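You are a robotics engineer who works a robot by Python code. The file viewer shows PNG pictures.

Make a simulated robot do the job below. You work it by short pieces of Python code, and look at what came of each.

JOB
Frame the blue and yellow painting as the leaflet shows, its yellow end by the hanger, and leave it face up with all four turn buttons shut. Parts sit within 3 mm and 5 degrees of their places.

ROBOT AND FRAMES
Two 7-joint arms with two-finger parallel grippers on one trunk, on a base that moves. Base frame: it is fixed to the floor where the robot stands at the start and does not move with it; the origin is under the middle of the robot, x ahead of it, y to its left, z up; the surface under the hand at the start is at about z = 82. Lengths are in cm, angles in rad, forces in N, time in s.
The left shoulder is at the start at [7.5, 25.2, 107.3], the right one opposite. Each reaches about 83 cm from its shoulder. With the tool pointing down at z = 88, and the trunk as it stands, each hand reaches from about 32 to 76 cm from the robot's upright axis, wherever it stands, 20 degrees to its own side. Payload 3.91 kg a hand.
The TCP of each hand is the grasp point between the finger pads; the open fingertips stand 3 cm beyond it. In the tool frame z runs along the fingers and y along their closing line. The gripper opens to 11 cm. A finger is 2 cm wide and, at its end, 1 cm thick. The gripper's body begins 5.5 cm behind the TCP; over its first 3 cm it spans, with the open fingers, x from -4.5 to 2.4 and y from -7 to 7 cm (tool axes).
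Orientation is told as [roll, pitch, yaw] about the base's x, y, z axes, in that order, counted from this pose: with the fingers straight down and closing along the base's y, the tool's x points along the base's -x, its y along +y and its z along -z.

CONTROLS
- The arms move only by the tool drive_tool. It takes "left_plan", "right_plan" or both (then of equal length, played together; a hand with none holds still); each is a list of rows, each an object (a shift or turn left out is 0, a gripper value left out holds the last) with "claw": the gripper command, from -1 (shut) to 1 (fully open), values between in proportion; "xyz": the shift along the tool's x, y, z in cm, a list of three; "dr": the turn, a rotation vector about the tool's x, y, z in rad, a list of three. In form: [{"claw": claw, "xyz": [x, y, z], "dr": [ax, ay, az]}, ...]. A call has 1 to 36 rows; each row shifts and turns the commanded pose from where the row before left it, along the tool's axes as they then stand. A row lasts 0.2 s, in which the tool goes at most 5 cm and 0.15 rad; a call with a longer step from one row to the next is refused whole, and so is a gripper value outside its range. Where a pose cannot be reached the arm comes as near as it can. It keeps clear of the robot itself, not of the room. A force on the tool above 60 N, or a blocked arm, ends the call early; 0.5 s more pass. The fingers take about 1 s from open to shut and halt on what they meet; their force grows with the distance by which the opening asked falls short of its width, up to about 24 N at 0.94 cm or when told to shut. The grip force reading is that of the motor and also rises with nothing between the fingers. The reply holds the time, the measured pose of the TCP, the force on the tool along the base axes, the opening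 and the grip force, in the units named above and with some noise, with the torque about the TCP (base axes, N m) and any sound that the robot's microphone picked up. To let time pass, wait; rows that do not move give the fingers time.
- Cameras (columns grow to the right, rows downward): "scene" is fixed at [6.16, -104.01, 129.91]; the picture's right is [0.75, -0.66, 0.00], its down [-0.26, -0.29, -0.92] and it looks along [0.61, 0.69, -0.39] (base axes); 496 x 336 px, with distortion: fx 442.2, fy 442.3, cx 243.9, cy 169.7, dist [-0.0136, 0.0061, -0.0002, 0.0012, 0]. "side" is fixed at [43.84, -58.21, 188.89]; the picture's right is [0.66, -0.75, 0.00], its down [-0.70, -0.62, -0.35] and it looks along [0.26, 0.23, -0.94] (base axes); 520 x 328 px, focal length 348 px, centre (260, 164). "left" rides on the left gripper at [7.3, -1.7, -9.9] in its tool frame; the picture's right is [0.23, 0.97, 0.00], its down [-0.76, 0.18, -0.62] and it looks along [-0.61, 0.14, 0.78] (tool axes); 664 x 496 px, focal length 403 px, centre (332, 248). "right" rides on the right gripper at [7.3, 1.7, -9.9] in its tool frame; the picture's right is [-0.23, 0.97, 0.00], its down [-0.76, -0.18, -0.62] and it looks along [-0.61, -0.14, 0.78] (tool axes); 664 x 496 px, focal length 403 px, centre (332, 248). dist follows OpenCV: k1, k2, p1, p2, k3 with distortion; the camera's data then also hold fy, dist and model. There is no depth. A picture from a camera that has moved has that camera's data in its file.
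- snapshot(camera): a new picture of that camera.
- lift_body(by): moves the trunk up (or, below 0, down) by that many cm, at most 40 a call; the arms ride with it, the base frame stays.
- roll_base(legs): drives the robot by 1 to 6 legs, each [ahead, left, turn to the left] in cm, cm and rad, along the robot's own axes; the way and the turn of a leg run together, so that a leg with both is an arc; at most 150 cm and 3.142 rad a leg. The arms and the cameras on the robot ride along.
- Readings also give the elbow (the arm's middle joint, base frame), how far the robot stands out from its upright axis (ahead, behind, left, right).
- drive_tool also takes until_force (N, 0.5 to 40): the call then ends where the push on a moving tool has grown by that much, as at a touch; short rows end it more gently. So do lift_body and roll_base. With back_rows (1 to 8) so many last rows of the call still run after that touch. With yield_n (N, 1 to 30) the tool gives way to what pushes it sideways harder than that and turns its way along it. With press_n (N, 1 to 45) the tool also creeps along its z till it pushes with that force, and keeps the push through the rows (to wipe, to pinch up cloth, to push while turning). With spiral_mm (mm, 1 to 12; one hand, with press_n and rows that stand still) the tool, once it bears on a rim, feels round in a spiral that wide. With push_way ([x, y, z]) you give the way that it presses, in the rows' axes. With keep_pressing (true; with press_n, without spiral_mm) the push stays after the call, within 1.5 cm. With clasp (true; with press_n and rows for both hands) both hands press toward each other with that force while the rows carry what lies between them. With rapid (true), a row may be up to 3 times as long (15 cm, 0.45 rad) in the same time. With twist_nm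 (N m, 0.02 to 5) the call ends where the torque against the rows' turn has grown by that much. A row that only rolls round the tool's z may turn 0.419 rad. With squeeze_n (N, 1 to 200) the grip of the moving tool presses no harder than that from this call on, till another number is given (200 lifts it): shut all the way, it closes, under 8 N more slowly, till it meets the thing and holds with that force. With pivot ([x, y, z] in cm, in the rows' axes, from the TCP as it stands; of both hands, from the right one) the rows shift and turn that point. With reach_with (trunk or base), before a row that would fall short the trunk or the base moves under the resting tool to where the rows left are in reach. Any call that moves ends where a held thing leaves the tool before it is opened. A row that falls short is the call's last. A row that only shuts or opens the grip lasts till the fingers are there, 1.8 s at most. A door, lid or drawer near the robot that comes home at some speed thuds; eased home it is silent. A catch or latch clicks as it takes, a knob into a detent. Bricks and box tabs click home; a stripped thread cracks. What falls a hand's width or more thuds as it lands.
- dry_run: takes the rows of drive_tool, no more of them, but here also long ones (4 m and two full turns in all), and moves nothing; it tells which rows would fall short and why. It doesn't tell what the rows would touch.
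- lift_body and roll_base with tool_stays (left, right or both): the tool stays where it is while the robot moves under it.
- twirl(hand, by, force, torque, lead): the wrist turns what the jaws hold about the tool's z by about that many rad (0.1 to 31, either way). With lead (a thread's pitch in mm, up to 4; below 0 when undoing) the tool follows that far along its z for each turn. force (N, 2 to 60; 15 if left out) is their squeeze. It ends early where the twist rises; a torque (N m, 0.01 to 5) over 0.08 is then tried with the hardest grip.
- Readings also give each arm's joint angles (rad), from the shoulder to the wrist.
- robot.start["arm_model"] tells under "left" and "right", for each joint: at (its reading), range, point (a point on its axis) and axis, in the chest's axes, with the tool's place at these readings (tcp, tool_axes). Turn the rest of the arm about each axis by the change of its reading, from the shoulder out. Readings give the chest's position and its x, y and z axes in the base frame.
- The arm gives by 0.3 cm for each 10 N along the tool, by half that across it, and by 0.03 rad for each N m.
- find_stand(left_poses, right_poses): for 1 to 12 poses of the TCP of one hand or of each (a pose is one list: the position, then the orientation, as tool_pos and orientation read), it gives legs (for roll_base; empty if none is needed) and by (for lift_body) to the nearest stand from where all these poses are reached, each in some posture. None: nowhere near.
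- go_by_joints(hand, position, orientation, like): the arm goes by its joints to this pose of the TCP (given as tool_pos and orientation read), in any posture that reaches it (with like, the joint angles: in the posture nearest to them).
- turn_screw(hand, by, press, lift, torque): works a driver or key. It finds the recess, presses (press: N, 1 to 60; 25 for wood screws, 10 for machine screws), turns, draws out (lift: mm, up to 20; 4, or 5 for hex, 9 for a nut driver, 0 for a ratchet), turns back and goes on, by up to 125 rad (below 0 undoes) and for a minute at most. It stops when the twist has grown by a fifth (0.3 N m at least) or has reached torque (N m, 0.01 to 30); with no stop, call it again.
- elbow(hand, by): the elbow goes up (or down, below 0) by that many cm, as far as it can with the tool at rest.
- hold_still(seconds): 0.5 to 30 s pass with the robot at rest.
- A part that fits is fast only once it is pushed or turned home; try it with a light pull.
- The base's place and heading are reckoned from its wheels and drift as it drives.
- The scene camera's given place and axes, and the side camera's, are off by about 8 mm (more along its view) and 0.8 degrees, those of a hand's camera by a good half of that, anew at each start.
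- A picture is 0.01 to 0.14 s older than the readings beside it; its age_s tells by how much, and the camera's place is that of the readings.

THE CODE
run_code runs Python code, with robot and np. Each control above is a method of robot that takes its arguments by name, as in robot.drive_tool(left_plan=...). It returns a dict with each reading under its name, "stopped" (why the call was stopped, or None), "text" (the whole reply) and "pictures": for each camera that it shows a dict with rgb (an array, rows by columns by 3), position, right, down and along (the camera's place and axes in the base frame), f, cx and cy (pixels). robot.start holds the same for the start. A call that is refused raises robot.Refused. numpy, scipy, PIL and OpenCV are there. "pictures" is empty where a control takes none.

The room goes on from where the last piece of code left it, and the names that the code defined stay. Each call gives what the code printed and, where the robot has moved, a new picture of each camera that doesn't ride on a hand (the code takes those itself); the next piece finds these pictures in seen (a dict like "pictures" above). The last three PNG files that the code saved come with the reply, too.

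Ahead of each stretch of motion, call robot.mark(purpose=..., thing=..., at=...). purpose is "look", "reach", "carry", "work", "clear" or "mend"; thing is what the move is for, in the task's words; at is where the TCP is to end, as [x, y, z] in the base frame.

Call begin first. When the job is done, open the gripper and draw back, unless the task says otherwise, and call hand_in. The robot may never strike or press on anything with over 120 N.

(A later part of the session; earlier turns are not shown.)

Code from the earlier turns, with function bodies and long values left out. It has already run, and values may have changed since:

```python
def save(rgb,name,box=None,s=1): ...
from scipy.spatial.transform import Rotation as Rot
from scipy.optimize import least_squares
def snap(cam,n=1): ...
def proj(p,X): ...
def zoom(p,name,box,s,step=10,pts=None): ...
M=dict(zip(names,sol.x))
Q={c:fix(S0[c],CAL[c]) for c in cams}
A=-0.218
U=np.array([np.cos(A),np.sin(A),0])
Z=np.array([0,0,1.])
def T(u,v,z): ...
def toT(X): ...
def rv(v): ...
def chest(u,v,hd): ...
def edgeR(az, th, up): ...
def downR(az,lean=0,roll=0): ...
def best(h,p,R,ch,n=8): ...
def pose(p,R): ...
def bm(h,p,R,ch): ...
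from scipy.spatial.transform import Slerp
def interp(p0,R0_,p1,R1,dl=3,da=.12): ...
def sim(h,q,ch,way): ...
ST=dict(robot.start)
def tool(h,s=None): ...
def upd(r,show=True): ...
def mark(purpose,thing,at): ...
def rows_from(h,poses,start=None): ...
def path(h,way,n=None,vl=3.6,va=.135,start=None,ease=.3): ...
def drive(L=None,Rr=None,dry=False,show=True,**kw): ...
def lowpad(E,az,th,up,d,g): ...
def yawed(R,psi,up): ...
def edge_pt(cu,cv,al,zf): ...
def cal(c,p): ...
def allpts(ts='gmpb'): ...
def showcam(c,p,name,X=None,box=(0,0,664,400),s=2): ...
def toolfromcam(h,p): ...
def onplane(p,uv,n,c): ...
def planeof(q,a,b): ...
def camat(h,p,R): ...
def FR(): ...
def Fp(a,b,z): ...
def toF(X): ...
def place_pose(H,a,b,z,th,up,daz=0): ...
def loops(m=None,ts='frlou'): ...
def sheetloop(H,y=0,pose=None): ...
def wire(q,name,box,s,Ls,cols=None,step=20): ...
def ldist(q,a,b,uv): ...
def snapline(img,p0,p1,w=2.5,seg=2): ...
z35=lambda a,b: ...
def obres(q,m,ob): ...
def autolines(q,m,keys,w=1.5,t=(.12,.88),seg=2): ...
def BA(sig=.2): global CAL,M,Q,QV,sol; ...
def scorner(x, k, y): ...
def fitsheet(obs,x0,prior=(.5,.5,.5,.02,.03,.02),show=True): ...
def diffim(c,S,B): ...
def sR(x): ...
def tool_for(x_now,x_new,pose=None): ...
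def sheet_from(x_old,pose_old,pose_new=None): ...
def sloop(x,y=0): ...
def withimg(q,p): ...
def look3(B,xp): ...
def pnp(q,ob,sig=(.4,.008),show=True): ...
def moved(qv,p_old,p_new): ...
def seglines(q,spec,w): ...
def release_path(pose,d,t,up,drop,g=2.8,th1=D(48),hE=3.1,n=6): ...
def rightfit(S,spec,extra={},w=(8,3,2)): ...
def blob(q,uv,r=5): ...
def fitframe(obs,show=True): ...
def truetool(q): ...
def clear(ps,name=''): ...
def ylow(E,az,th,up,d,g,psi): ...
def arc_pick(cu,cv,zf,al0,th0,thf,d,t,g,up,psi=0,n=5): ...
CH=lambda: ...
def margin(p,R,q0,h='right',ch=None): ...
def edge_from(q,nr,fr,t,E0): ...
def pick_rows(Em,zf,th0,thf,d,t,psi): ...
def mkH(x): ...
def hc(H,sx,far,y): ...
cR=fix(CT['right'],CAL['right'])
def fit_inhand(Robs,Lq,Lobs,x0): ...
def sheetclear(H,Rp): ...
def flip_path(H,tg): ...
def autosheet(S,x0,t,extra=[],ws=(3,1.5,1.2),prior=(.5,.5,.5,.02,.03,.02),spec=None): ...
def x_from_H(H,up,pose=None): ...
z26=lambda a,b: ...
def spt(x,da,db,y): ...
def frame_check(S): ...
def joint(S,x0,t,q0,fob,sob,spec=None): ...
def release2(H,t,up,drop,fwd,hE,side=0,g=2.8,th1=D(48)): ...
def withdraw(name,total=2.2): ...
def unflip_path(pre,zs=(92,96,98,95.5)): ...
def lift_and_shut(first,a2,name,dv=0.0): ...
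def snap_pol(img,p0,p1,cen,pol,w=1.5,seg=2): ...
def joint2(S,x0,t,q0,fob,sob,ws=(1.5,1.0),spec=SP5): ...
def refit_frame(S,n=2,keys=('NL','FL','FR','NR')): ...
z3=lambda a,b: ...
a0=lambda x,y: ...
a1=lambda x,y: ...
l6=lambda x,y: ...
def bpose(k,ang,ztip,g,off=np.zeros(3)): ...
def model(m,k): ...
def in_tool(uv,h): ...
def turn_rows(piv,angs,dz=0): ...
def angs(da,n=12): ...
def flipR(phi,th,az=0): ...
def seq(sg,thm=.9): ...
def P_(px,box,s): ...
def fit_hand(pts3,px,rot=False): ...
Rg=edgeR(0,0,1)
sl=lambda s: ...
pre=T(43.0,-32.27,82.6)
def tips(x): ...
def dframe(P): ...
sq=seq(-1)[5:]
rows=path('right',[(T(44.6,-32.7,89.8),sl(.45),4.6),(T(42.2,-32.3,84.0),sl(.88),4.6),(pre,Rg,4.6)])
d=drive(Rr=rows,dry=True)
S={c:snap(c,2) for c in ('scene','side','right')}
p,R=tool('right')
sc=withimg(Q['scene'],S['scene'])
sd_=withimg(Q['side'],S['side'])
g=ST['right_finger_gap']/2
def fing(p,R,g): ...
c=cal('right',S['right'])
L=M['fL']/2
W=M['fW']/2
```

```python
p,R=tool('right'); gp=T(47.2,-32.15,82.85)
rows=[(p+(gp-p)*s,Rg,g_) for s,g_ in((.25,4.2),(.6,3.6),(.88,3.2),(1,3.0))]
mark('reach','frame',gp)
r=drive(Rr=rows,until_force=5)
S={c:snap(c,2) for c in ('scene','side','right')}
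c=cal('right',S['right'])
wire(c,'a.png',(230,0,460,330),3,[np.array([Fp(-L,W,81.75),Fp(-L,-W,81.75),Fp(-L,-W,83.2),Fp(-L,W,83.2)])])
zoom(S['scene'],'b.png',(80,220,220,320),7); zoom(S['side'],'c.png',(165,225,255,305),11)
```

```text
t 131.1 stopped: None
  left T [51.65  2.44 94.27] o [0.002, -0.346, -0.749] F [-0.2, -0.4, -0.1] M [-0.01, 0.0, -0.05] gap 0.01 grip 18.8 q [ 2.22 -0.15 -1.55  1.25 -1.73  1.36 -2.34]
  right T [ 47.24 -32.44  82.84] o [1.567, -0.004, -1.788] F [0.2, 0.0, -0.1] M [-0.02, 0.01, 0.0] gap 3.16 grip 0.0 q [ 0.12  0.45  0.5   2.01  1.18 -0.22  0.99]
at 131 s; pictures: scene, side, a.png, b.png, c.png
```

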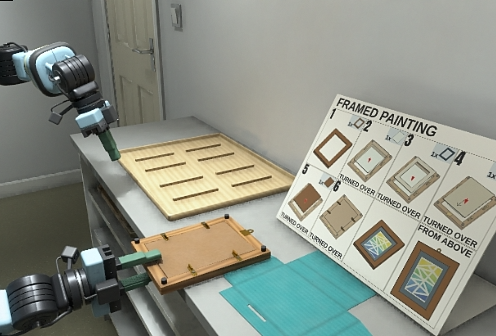

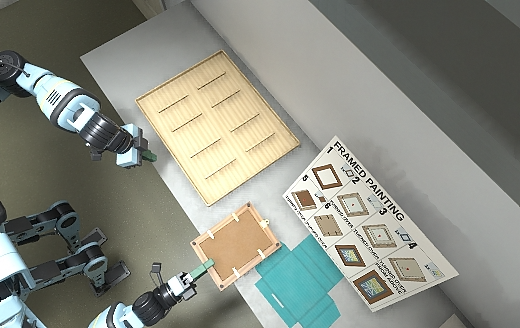

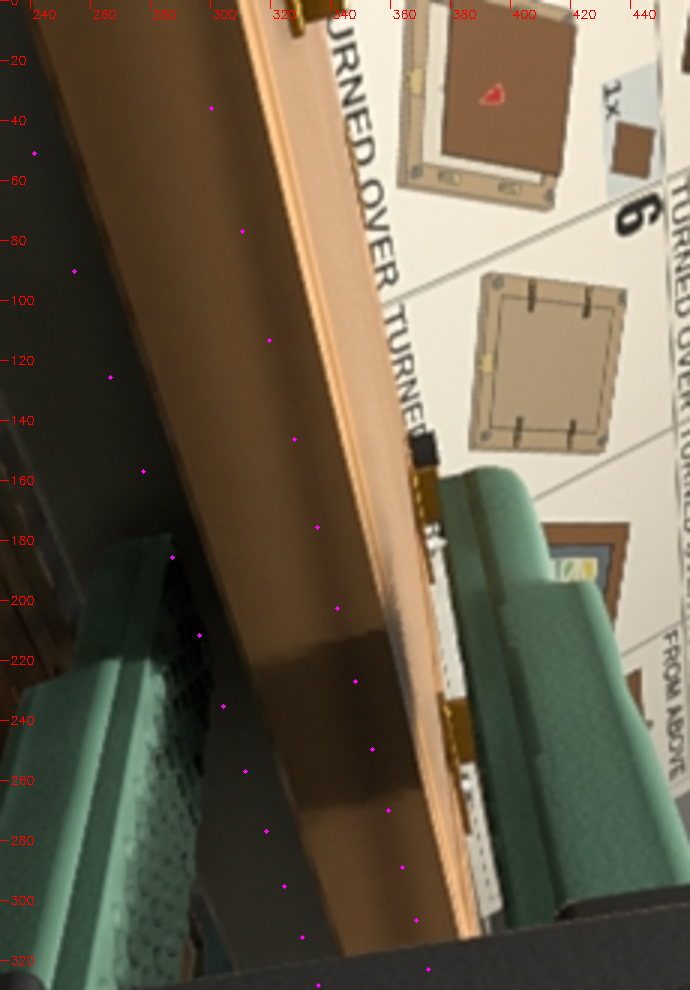

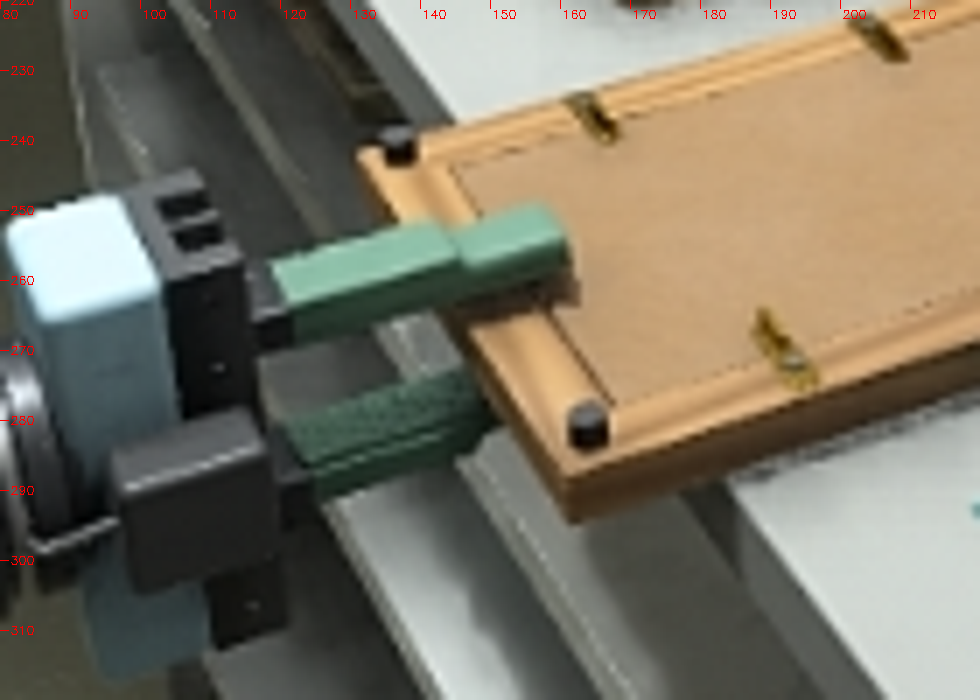

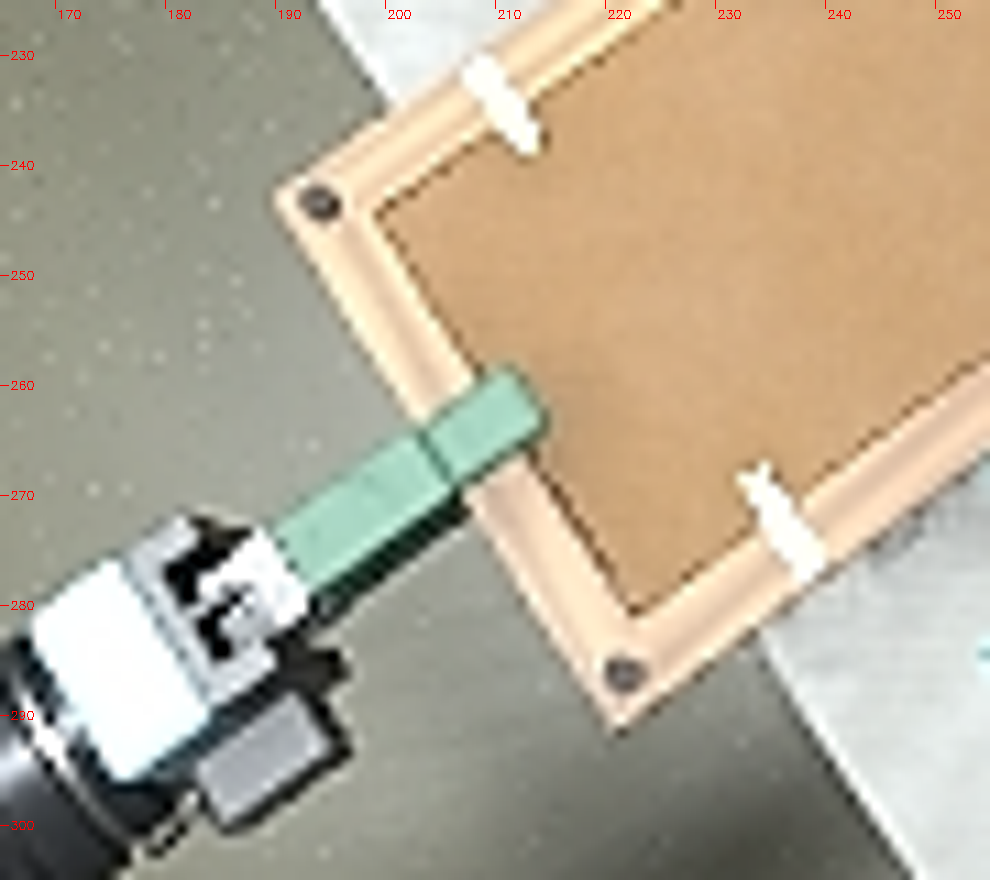

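```python
print(onplane(cR,np.array([230+250/3,665/3]),np.array([0,0,1.]),0.05),onplane(cR,np.array([230+390/3,630/3]),np.array([0,0,1.]),0.05))
mark('reach','frame',gp)
r=upd(robot.drive_tool(right_plan=[{'claw':2.2/5.5-1},{'claw':-1},{'xyz':[0,0,0]}]))
p,R=tool('right'); GP=(p.copy(),R.copy())
if 1.0<ST['right_finger_gap']<1.7:
    mark('carry','frame',T(52.8,-32,84.5))
    r=drive(Rr=[(p+z*Z,R) for z in(.4,1.3,2.5,3.5,4.0)])
S={c:snap(c,2) for c in ('scene','side','right')}
zoom(S['right'],'a.png',(230,0,460,330),3); zoom(S['scene'],'b.png',(60,160,300,320),4)
```

```text
[ 0.797 -0.591  0.05 ] [0.893 0.908 0.05 ]
t 132.1 stopped: None
  left T [51.63  2.44 94.27] o [0.002, -0.347, -0.749] F [0.1, 0.2, 0.8] M [-0.02, 0.01, 0.03] gap 0.01 grip 19.2 q [ 2.22 -0.15 -1.55  1.25 -1.73  1.36 -2.34]
  right T [ 47.25 -32.43  82.87] o [1.578, -0.006, -1.789] F [0.1, -0.8, 1.5] M [0.01, -0.03, 0.03] gap 1.56 grip 24.2 q [ 0.11  0.47  0.49  2.01  1.2  -0.2   0.98]
t 133.6 stopped: None
  left T [51.66  2.42 94.27] o [0.002, -0.346, -0.749] F [0.2, 0.5, 0.6] M [-0.01, -0.01, 0.02] gap 0.01 grip 18.5 q [ 2.22 -0.15 -1.55  1.25 -1.73  1.36 -2.34]
  right T [ 47.32 -32.51  86.67] o [1.576, -0.003, -1.786] F [0.1, 0.0, -3.0] M [0.07, 0.31, -0.01] gap 1.59 grip 24.4 q [ 0.18  0.4   0.59  2.1   1.07 -0.39  1.1 ]
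at 134 s; pictures: scene, side, a.png, b.png
```

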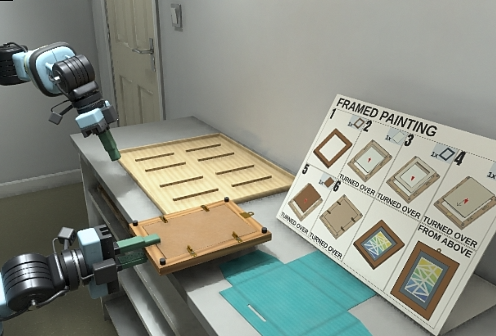

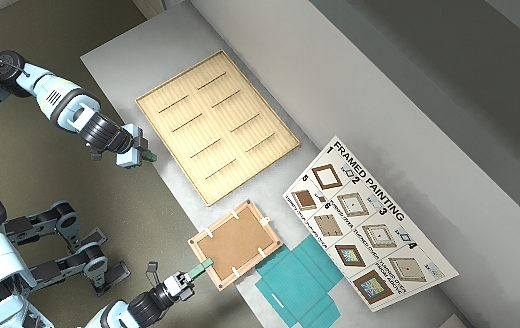

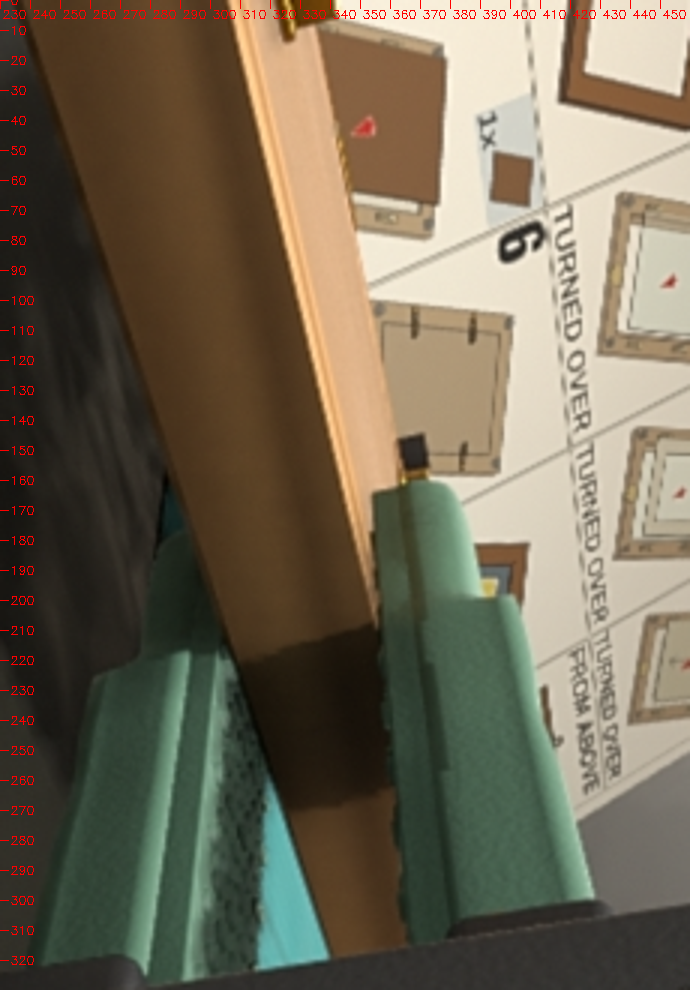

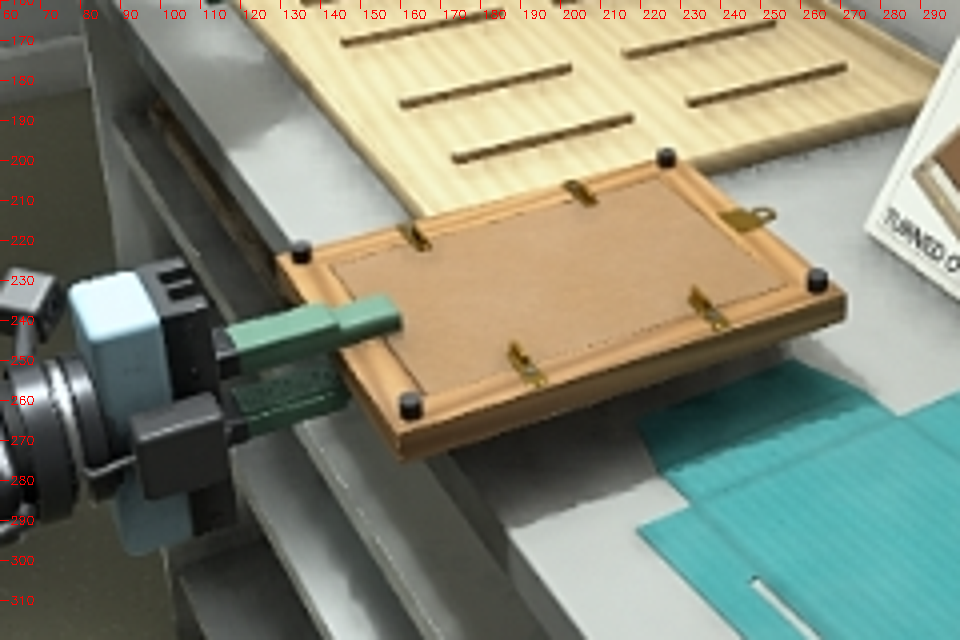

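```python
p,R=tool('right')
# frame points in the tool (back is +y)
FP=np.array([(x,y,z) for x in(-8.3,8.7) for y in(-.75,1.6) for z in(0,21.9)]+[(0,.8,23.3)])
def flip_pose(ph):
    s=ph/np.pi; th=.92*np.sin(ph)+.05*s
    R1=edgeR(0,th,1)@rv([0,0,-ph])
    low=(FP@R1.T)[:,2].min()
    z=(1-s)*(p[2]-.75)+s*84.4+.6*np.sin(ph)-low
    u=47.3+(53.0-47.3)*(1-(1-s)**3)
    return T(u,-32.4+.3*s,z),R1
phs=np.linspace(0,np.pi,721); PP=[flip_pose(x) for x in phs]
c=np.r_[0,np.cumsum([max(np.linalg.norm(b[0]-a[0])/3.0,Rot.from_matrix(a[1].T@b[1]).magnitude()/.13) for a,b in zip(PP,PP[1:])])]
n=33; t=(np.arange(n)+.5); w=np.minimum(1,np.minimum(t,n-t)/4); ss=np.cumsum(w)/w.sum()*c[-1]
rows=[flip_pose(np.interp(x,c,phs)) for x in ss]
rr=rows_from('right',rows); print(max(np.linalg.norm(x['xyz']) for x in rr),max(np.linalg.norm(x['dr']) for x in rr))
for x in rows[::2]:
    X=toT(x[0]+FP@x[1].T); dp=-(X[:,0]-78.6)*.865+(X[:,2]-82.2)*.502
    print(toT(x[0]).round(1),'low %.1f leaflet %.1f'%(X[:,2].min(),dp.min()),'cam dir',toT(x[1][:,0]).round(2),'twist %.2f'%(.28*x[1][2,0]))
clear(rows); d=drive(Rr=rows,dry=True)
q=sim('right',np.array(ST['right_joint angles']),CH(),[('a',x[0],x[1]) for x in rows[4::4]])
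```

```text
2.6121209166256762 0.12849301292475634
[ 47.4 -32.4  87. ] low 85.9 leaflet 9.5 cam dir [-0.    1.   -0.01] twist -0.00
[ 47.9 -32.4  89.7] low 85.9 leaflet 9.5 cam dir [-0.01  0.99 -0.1 ] twist -0.03
[ 48.7 -32.4  94.7] low 86.0 leaflet 9.8 cam dir [-0.07  0.96 -0.27] twist -0.08
[ 49.5 -32.4  99.3] low 86.0 leaflet 10.6 cam dir [-0.19  0.89 -0.42] twist -0.12
[ 50.3 -32.3 103.2] low 86.0 leaflet 11.7 cam dir [-0.35  0.78 -0.52] twist -0.15
[ 50.9 -32.3 106. ] low 86.0 leaflet 12.9 cam dir [-0.52  0.63 -0.58] twist -0.16
[ 51.5 -32.3 107.7] low 85.9 leaflet 12.9 cam dir [-0.68  0.43 -0.6 ] twist -0.17
[ 52.  -32.3 108.5] low 85.8 leaflet 12.8 cam dir [-0.78  0.2  -0.59] twist -0.17
[ 52.4 -32.2 108.6] low 85.7 leaflet 12.6 cam dir [-0.81 -0.05 -0.59] twist -0.16
[ 52.6 -32.2 108.2] low 85.6 leaflet 12.2 cam dir [-0.75 -0.3  -0.59] twist -0.16
[ 52.8 -32.2 107. ] low 85.4 leaflet 11.7 cam dir [-0.62 -0.52 -0.58] twist -0.16
[ 52.9 -32.2 104.9] low 85.2 leaflet 10.7 cam dir [-0.46 -0.7  -0.55] twist -0.15
[ 53.  -32.2 101.7] low 85.0 leaflet 8.7 cam dir [-0.29 -0.83 -0.47] twist -0.13
[ 53.  -32.1  97.5] low 84.8 leaflet 6.7 cam dir [-0.14 -0.93 -0.35] twist -0.10
[ 53.  -32.1  92.6] low 84.6 leaflet 4.9 cam dir [-0.04 -0.98 -0.19] twist -0.05
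[ 53.  -32.1  88.5] low 84.5 leaflet 3.8 cam dir [-0.   -1.   -0.05] twist -0.01
[ 53.  -32.1  87.1] low 84.4 leaflet 3.5 cam dir [-0. -1. -0.] twist -0.00
 lowest body z over table 99.0, leaflet gap 26.3
every row is in reach
   a [ 0.34  0.62  0.66  2.25  0.79 -0.96  1.34] min 0.27 err 0.0 elbow [  5. -31.  81.]
   a [ 0.47  1.18  0.59  2.15  1.06 -1.29  1.3 ] min 0.27 err 0.0 elbow [ 11. -42.  96.]
   a [ 0.49  1.63  0.47  1.93  1.45 -1.28  0.93] min 0.41 err 0.0 elbow [ 12. -43. 111.]
   a [ 0.42  1.8   0.46  1.82  1.61 -1.25  0.39] min 0.61 err 0.0 elbow [ 13. -42. 116.]
   a [ 0.47  1.67  0.43  1.91  1.44 -1.19 -0.05] min 0.6 err 0.0 elbow [ 13. -43. 111.]
   a [ 0.42  1.26  0.5   2.09  1.01 -1.11 -0.5 ] min 0.42 err 0.0 elbow [ 11. -42.  98.]
   a [ 0.21  0.94  0.44  2.11  0.54 -0.61 -0.87] min 0.37 err 0.0 elbow [  5. -38.  89.]
   a [ 0.21  0.76  0.34  2.    0.28 -0.28 -1.03] min 0.43 err 0.0 elbow [  3. -34.  84.]
at 134 s; pictures: scene, side
```

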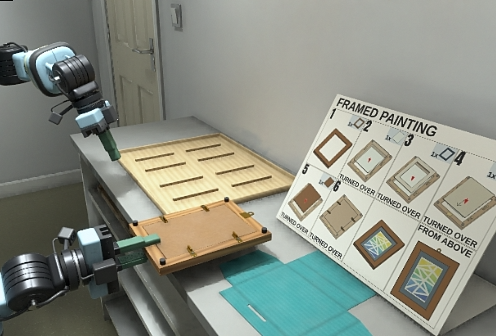

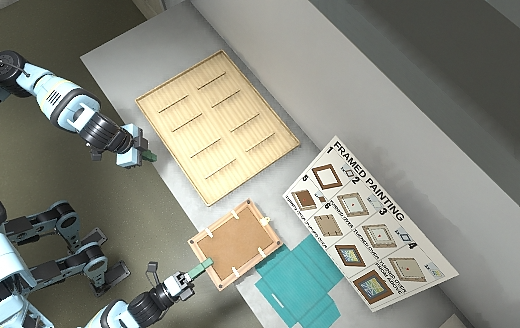

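```python
mark('carry','frame',T(53.3,-32.1,84.5))
r=drive(Rr=rows)
print([l for l in r['text'].split('\n') if 'sound' in l or 'heard' in l or 'stopped' in l or 'short' in l])
S={c:snap(c,3) for c in ('scene','side','right')}
save(S['right']['rgb'],'a.png',None,1.5); zoom(S['scene'],'b.png',(90,170,320,320),4.5); zoom(S['side'],'c.png',(175,175,315,305),7)
```

```text
t 140.9 stopped: None
  left T [51.61  2.39 94.11] o [0.002, -0.346, -0.749] F [-0.3, -0.3, 1.0] M [-0.01, -0.03, 0.01] gap 0.01 grip 18.6 q [ 2.22 -0.15 -1.55  1.25 -1.73  1.36 -2.34]
  right T [ 52.78 -32.09  87.12] o [-1.518, 0.0, 1.353] F [0.4, -0.1, -2.8] M [0.05, 0.29, 0.02] gap 1.59 grip 24.2 q [ 0.21  0.75  0.35  2.    0.32 -0.29 -1.08]
[]
at 141 s; pictures: scene, side, a.png, b.png, c.png
```

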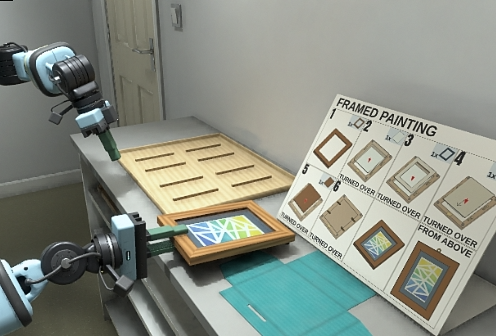

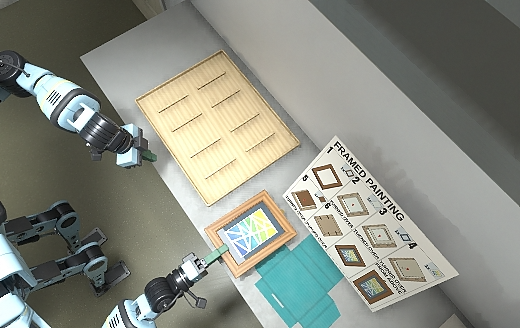

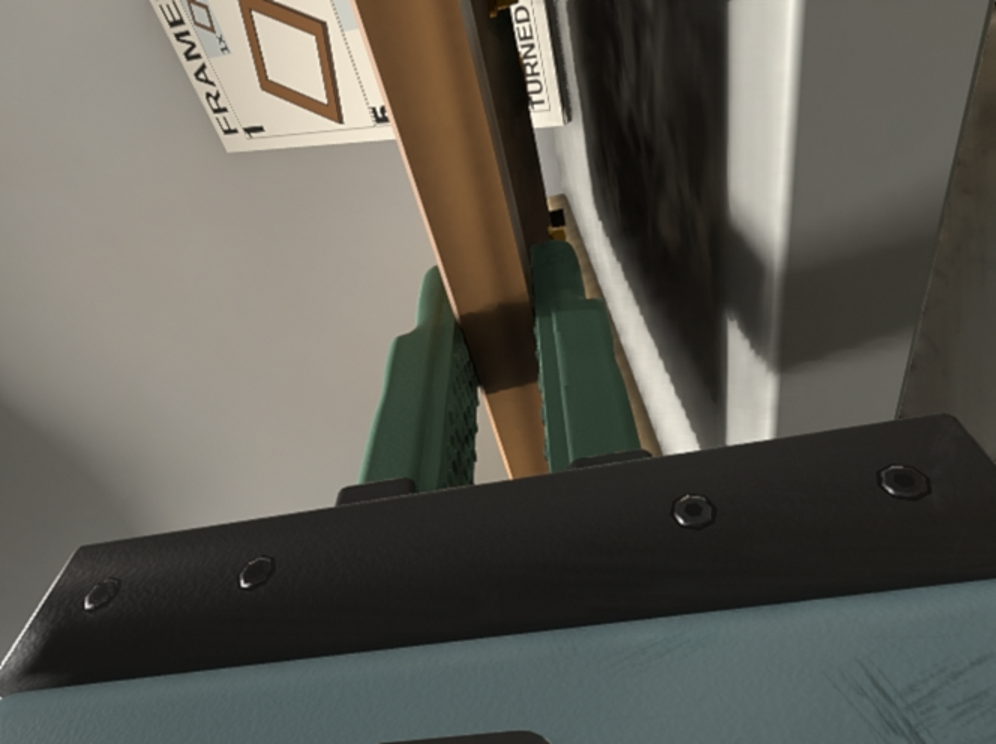

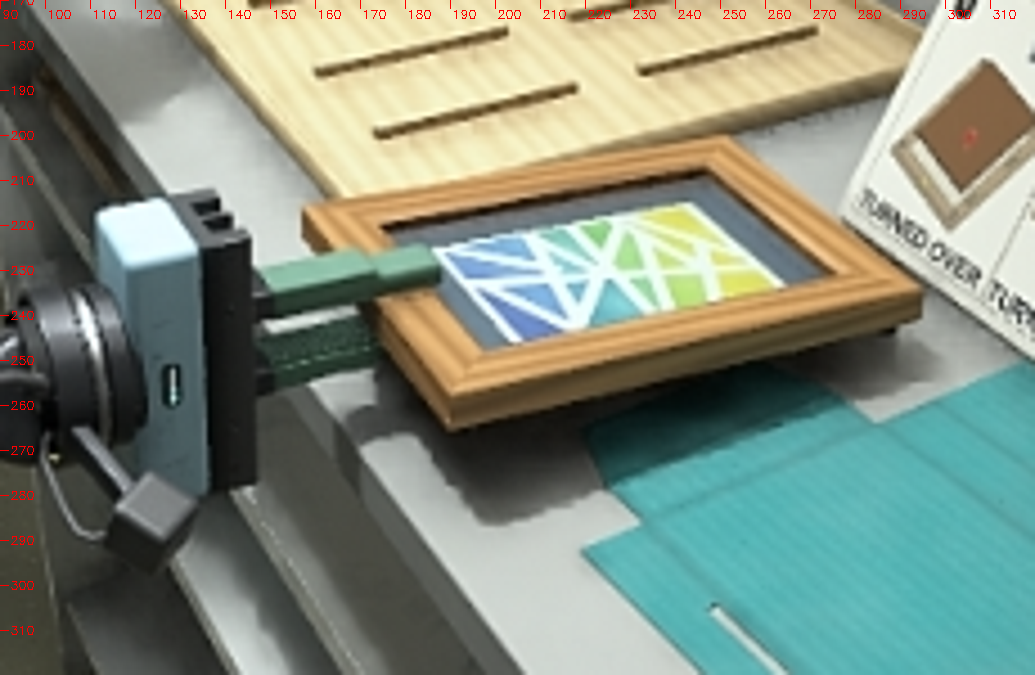

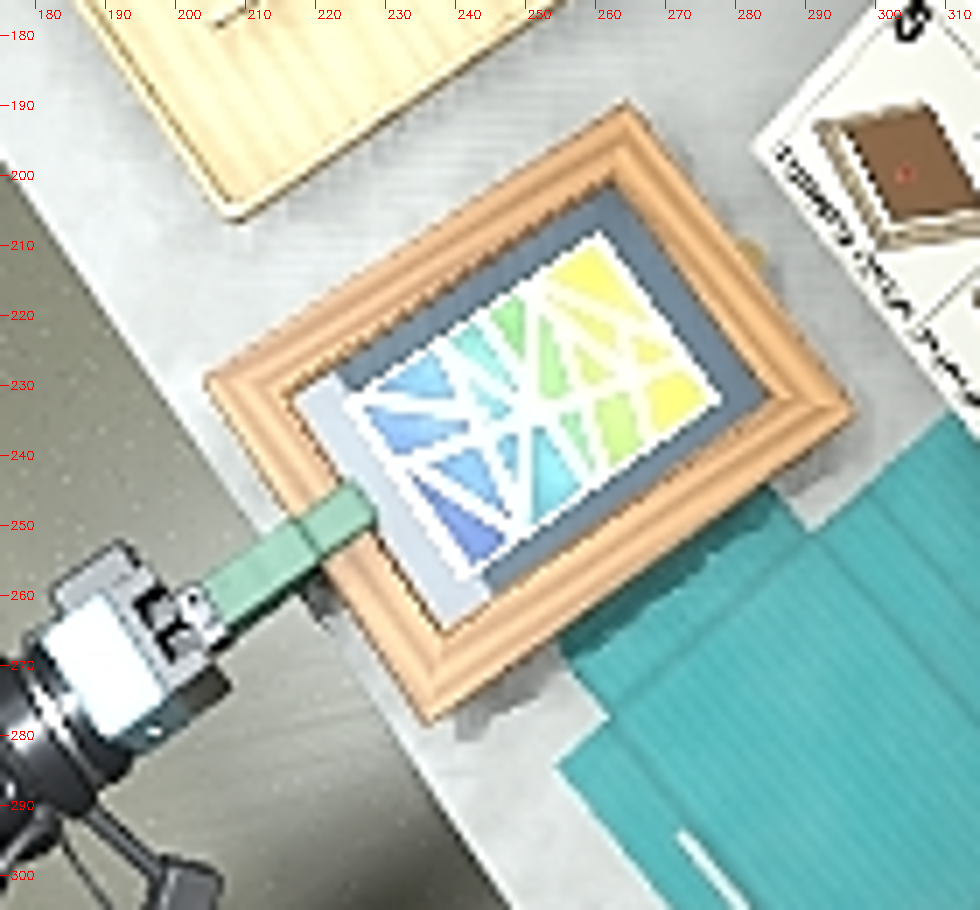

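```python
sc=withimg(Q['scene'],S['scene']); sd_=withimg(Q['side'],S['side'])
bA=(90,170,320,320); bB=(175,175,315,305)
uvA=np.array([P_(x,bA,4.5) for x in[(302,209),(722,137),(923,288),(448,400)]]); uvB=np.array([P_(x,bB,7) for x in[(202,379),(627,99),(857,408),(429,725)]])
LOC=np.array([(0,W,0),(2*L,W,0),(2*L,-W,0),(0,-W,0)])
def fit6(uvA,uvB):
    def X(x): return T(*x[:3])+LOC@(rv([0,0,A])@rv(x[3:])).T
    s=least_squares(lambda x:np.r_[(proj(sc,X(x))-uvA).ravel(),(proj(sd_,X(x))-uvB).ravel()],[53,-32,87,0,0,0])
    print('near top edge mid',s.x[:3].round(2),'roll,pitch,yaw',s.x[3:].round(3),'rms',np.sqrt(np.mean(s.fun**2)).round(2)); print(toT(X(s.x)).round(2)); return s.x
x6=fit6(uvA,uvB)
p,R=tool('right'); print('by the hand',toT(p+R@np.array([.2,-.77,.05])).round(2), 'pitch',np.arcsin(-R[2,2]))
def fing2(p,R,g): return [np.array([p+R@np.array([a,s*(g+b),c]) for a,c in[(-1,3),(1,3),(1,-4),(-1,-4)]]) for s,b in((-1,1),(1,0))]
wire(sc,'b.png',(120,200,240,290),8,fing2(p,R,.8))
```

```text
near top edge mid [ 53.   -32.2   87.13] roll,pitch,yaw [ 0.007  0.077 -0.009] rms 0.3
[[ 53.08 -23.8   87.19]
 [ 74.86 -24.    85.52]
 [ 74.7  -40.79  85.4 ]
 [ 52.92 -40.6   87.08]]
by the hand [ 52.87 -32.29  87.89] pitch 0.05279632679489653
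at 141 s; pictures: b.png
```

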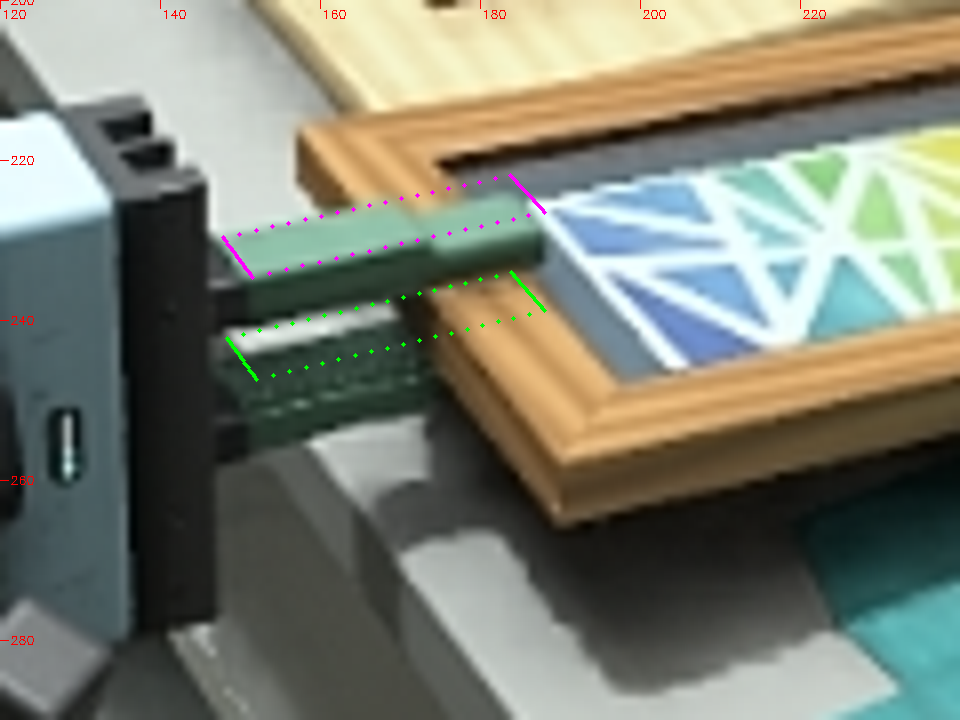

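```python
c=cal('right',S['right'])
zoom(c,'a.png',(330,0,664,300),3,step=20)
img=c['rgb'].astype(float).mean(2)
for row in(10,60,120,265):
    print(row,[int(v) for v in img[row,508:540]])
for uv in[(531.5,10),(529,60),(526,120),(517.5,265)]:
    print(toT(onplane(c,np.array(uv),U,51.05-.12)).round(2))
print(M['uz'])
```

```text
10 [191, 191, 192, 193, 194, 195, 195, 196, 197, 200, 200, 202, 205, 207, 212, 217, 224, 231, 236, 235, 223, 208, 194, 180, 166, 153, 138, 122, 107, 93, 93, 94]
60 [191, 192, 192, 195, 196, 197, 199, 201, 204, 205, 206, 208, 210, 215, 220, 226, 226, 217, 205, 191, 177, 165, 149, 134, 117, 101, 93, 93, 93, 94, 94, 94]
120 [191, 191, 192, 194, 196, 200, 202, 205, 208, 209, 214, 219, 220, 216, 206, 193, 180, 165, 150, 133, 115, 98, 92, 92, 93, 94, 95, 95, 95, 94, 94, 94]
265 [194, 197, 198, 202, 204, 199, 188, 176, 160, 145, 124, 104, 91, 91, 92, 92, 92, 92, 92, 91, 93, 92, 93, 93, 93, 94, 94, 94, 94, 94, 94, 93]
[ 50.93 -37.91  82.35]
[ 50.93 -37.02  82.33]
[ 50.93 -35.77  82.31]
[ 50.93 -31.48  82.26]
81.74237889475165
at 141 s; pictures: a.png
```

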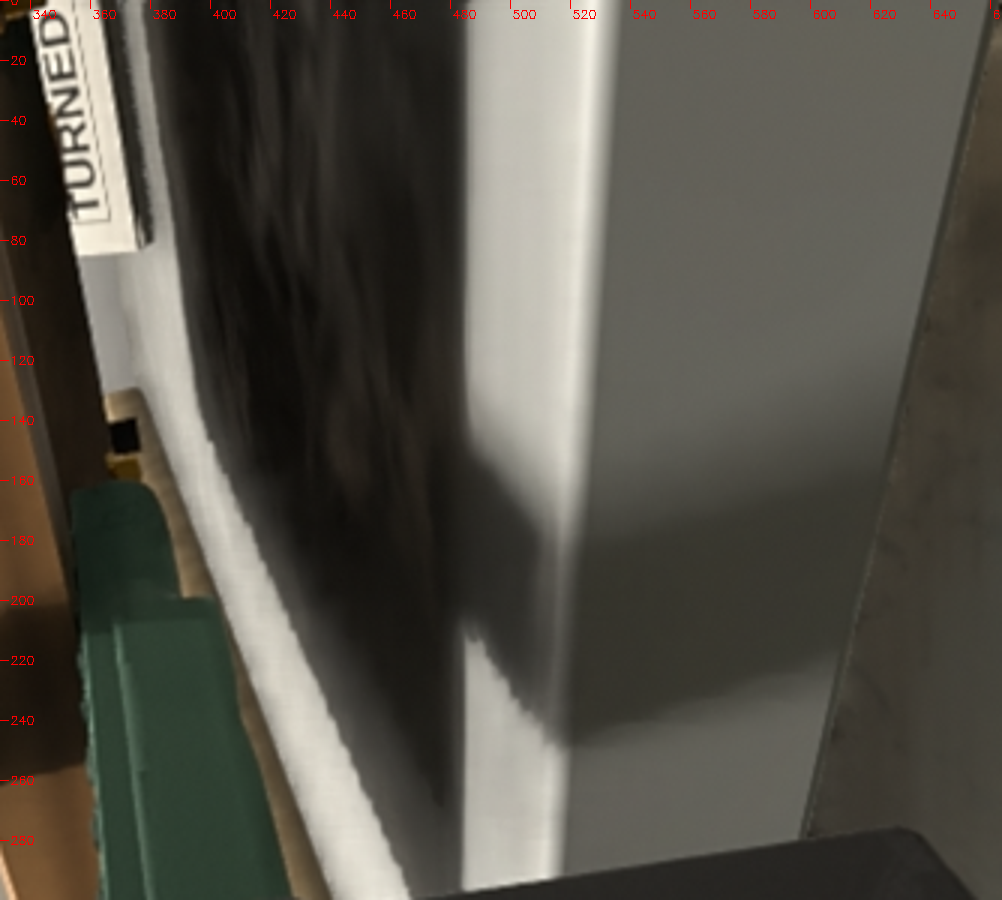

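```python
p,R=tool('right'); e=p+.4*U-.0*Z
rows=[(p+(e-p)*min(1,s*1.4),edgeR(0,.053+(.135-.053)*s,-1)) for s in(.2,.5,.72,.88,1)]
rows+= [rows[-1]]*2
mark('carry','frame',e)
r=drive(Rr=rows,until_force=4)
S={c:snap(c,3) for c in ('scene','side','right')}
save(S['right']['rgb'],'a.png',None,1.5); zoom(S['scene'],'b.png',bA,4.5)
```

```text
t 142.8 stopped: None
  left T [51.61  2.39 94.11] o [0.002, -0.346, -0.749] F [-0.3, 0.1, 0.5] M [0.02, 0.01, -0.01] gap 0.01 grip 18.9 q [ 2.22 -0.15 -1.55  1.25 -1.73  1.36 -2.34]
  right T [ 53.29 -32.07  87.1 ] o [-1.437, 0.0, 1.352] F [0.0, 0.5, -3.6] M [0.1, 0.32, 0.0] gap 1.59 grip 24.1 q [ 0.22  0.82  0.33  2.01  0.36 -0.38 -1.05]
at 143 s; pictures: scene, side, a.png, b.png
```

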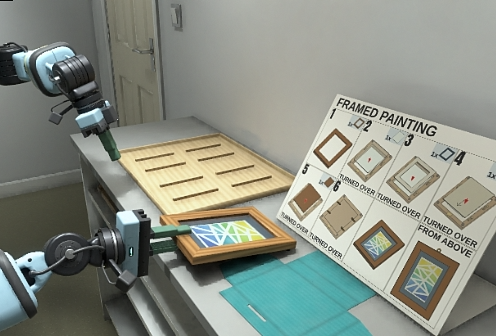

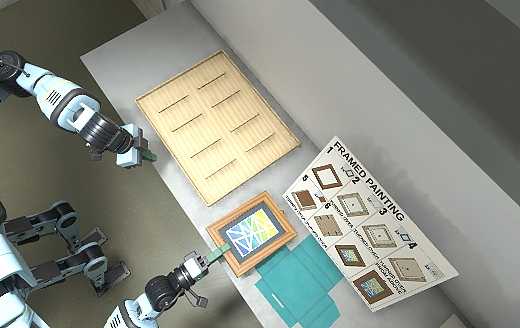

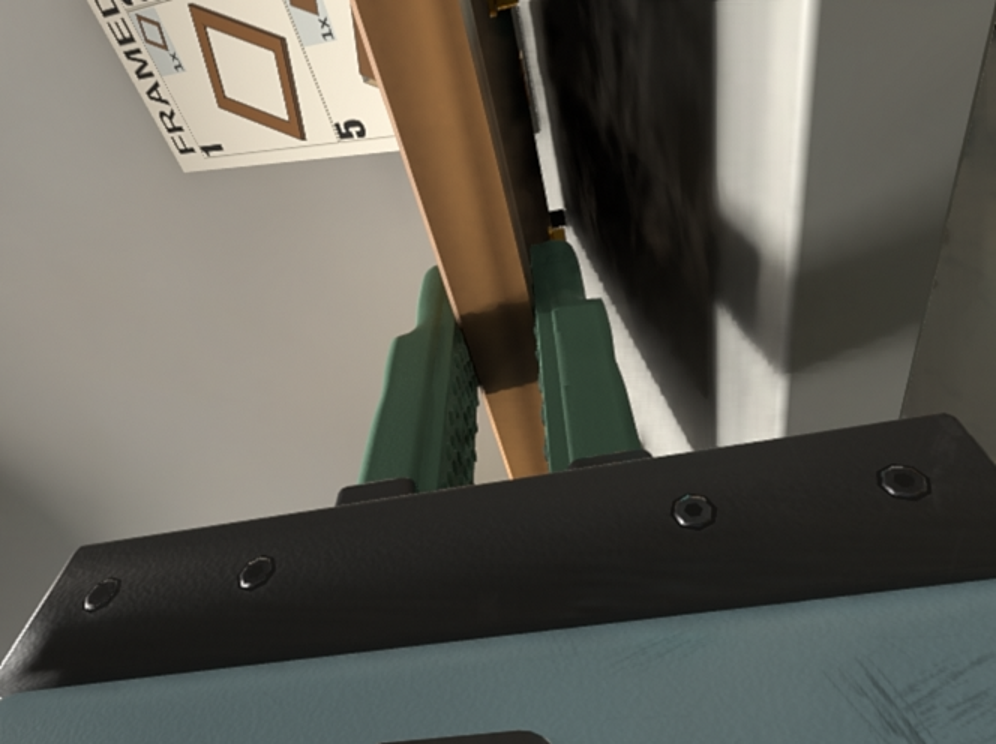

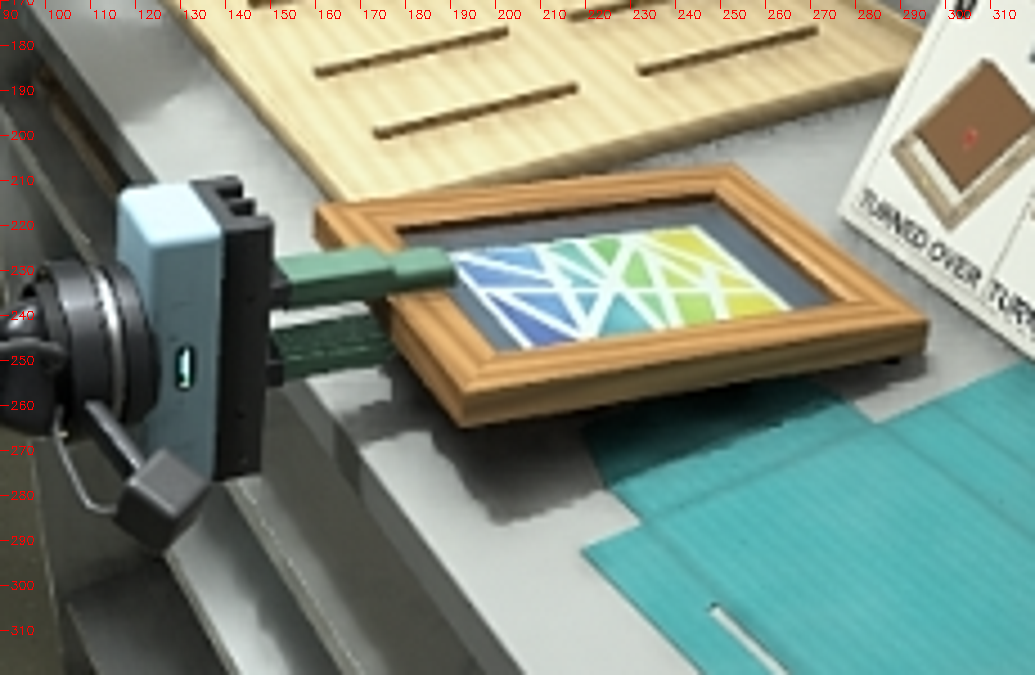

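```python
p,R=tool('right'); e=p-.55*Z
mark('carry','frame',e)
r=drive(Rr=[(p-.3*Z,R),(e,R)],until_force=4)
S={c:snap(c,3) for c in ('scene','side','right')}
print(S['right']['r'].get('right_moment'),S['side']['r'].get('right_moment'))
save(S['right']['rgb'],'a.png',None,1.5); zoom(S['scene'],'b.png',bA,4.5); zoom(S['side'],'c.png',bB,7)
```

```text
t 143.6 stopped: None
  left T [51.61  2.39 94.12] o [0.002, -0.346, -0.749] F [-0.8, 0.8, -0.3] M [0.01, 0.01, 0.06] gap 0.01 grip 19.1 q [ 2.22 -0.15 -1.55  1.25 -1.73  1.36 -2.34]
  right T [ 53.42 -31.94  86.67] o [-1.44, 0.0, 1.356] F [-0.7, -1.0, -2.0] M [0.09, 0.14, -0.03] gap 1.59 grip 24.3 q [ 0.22  0.8   0.33  2.    0.35 -0.37 -1.06]
None None
at 144 s; pictures: scene, side, a.png, b.png, c.png
```

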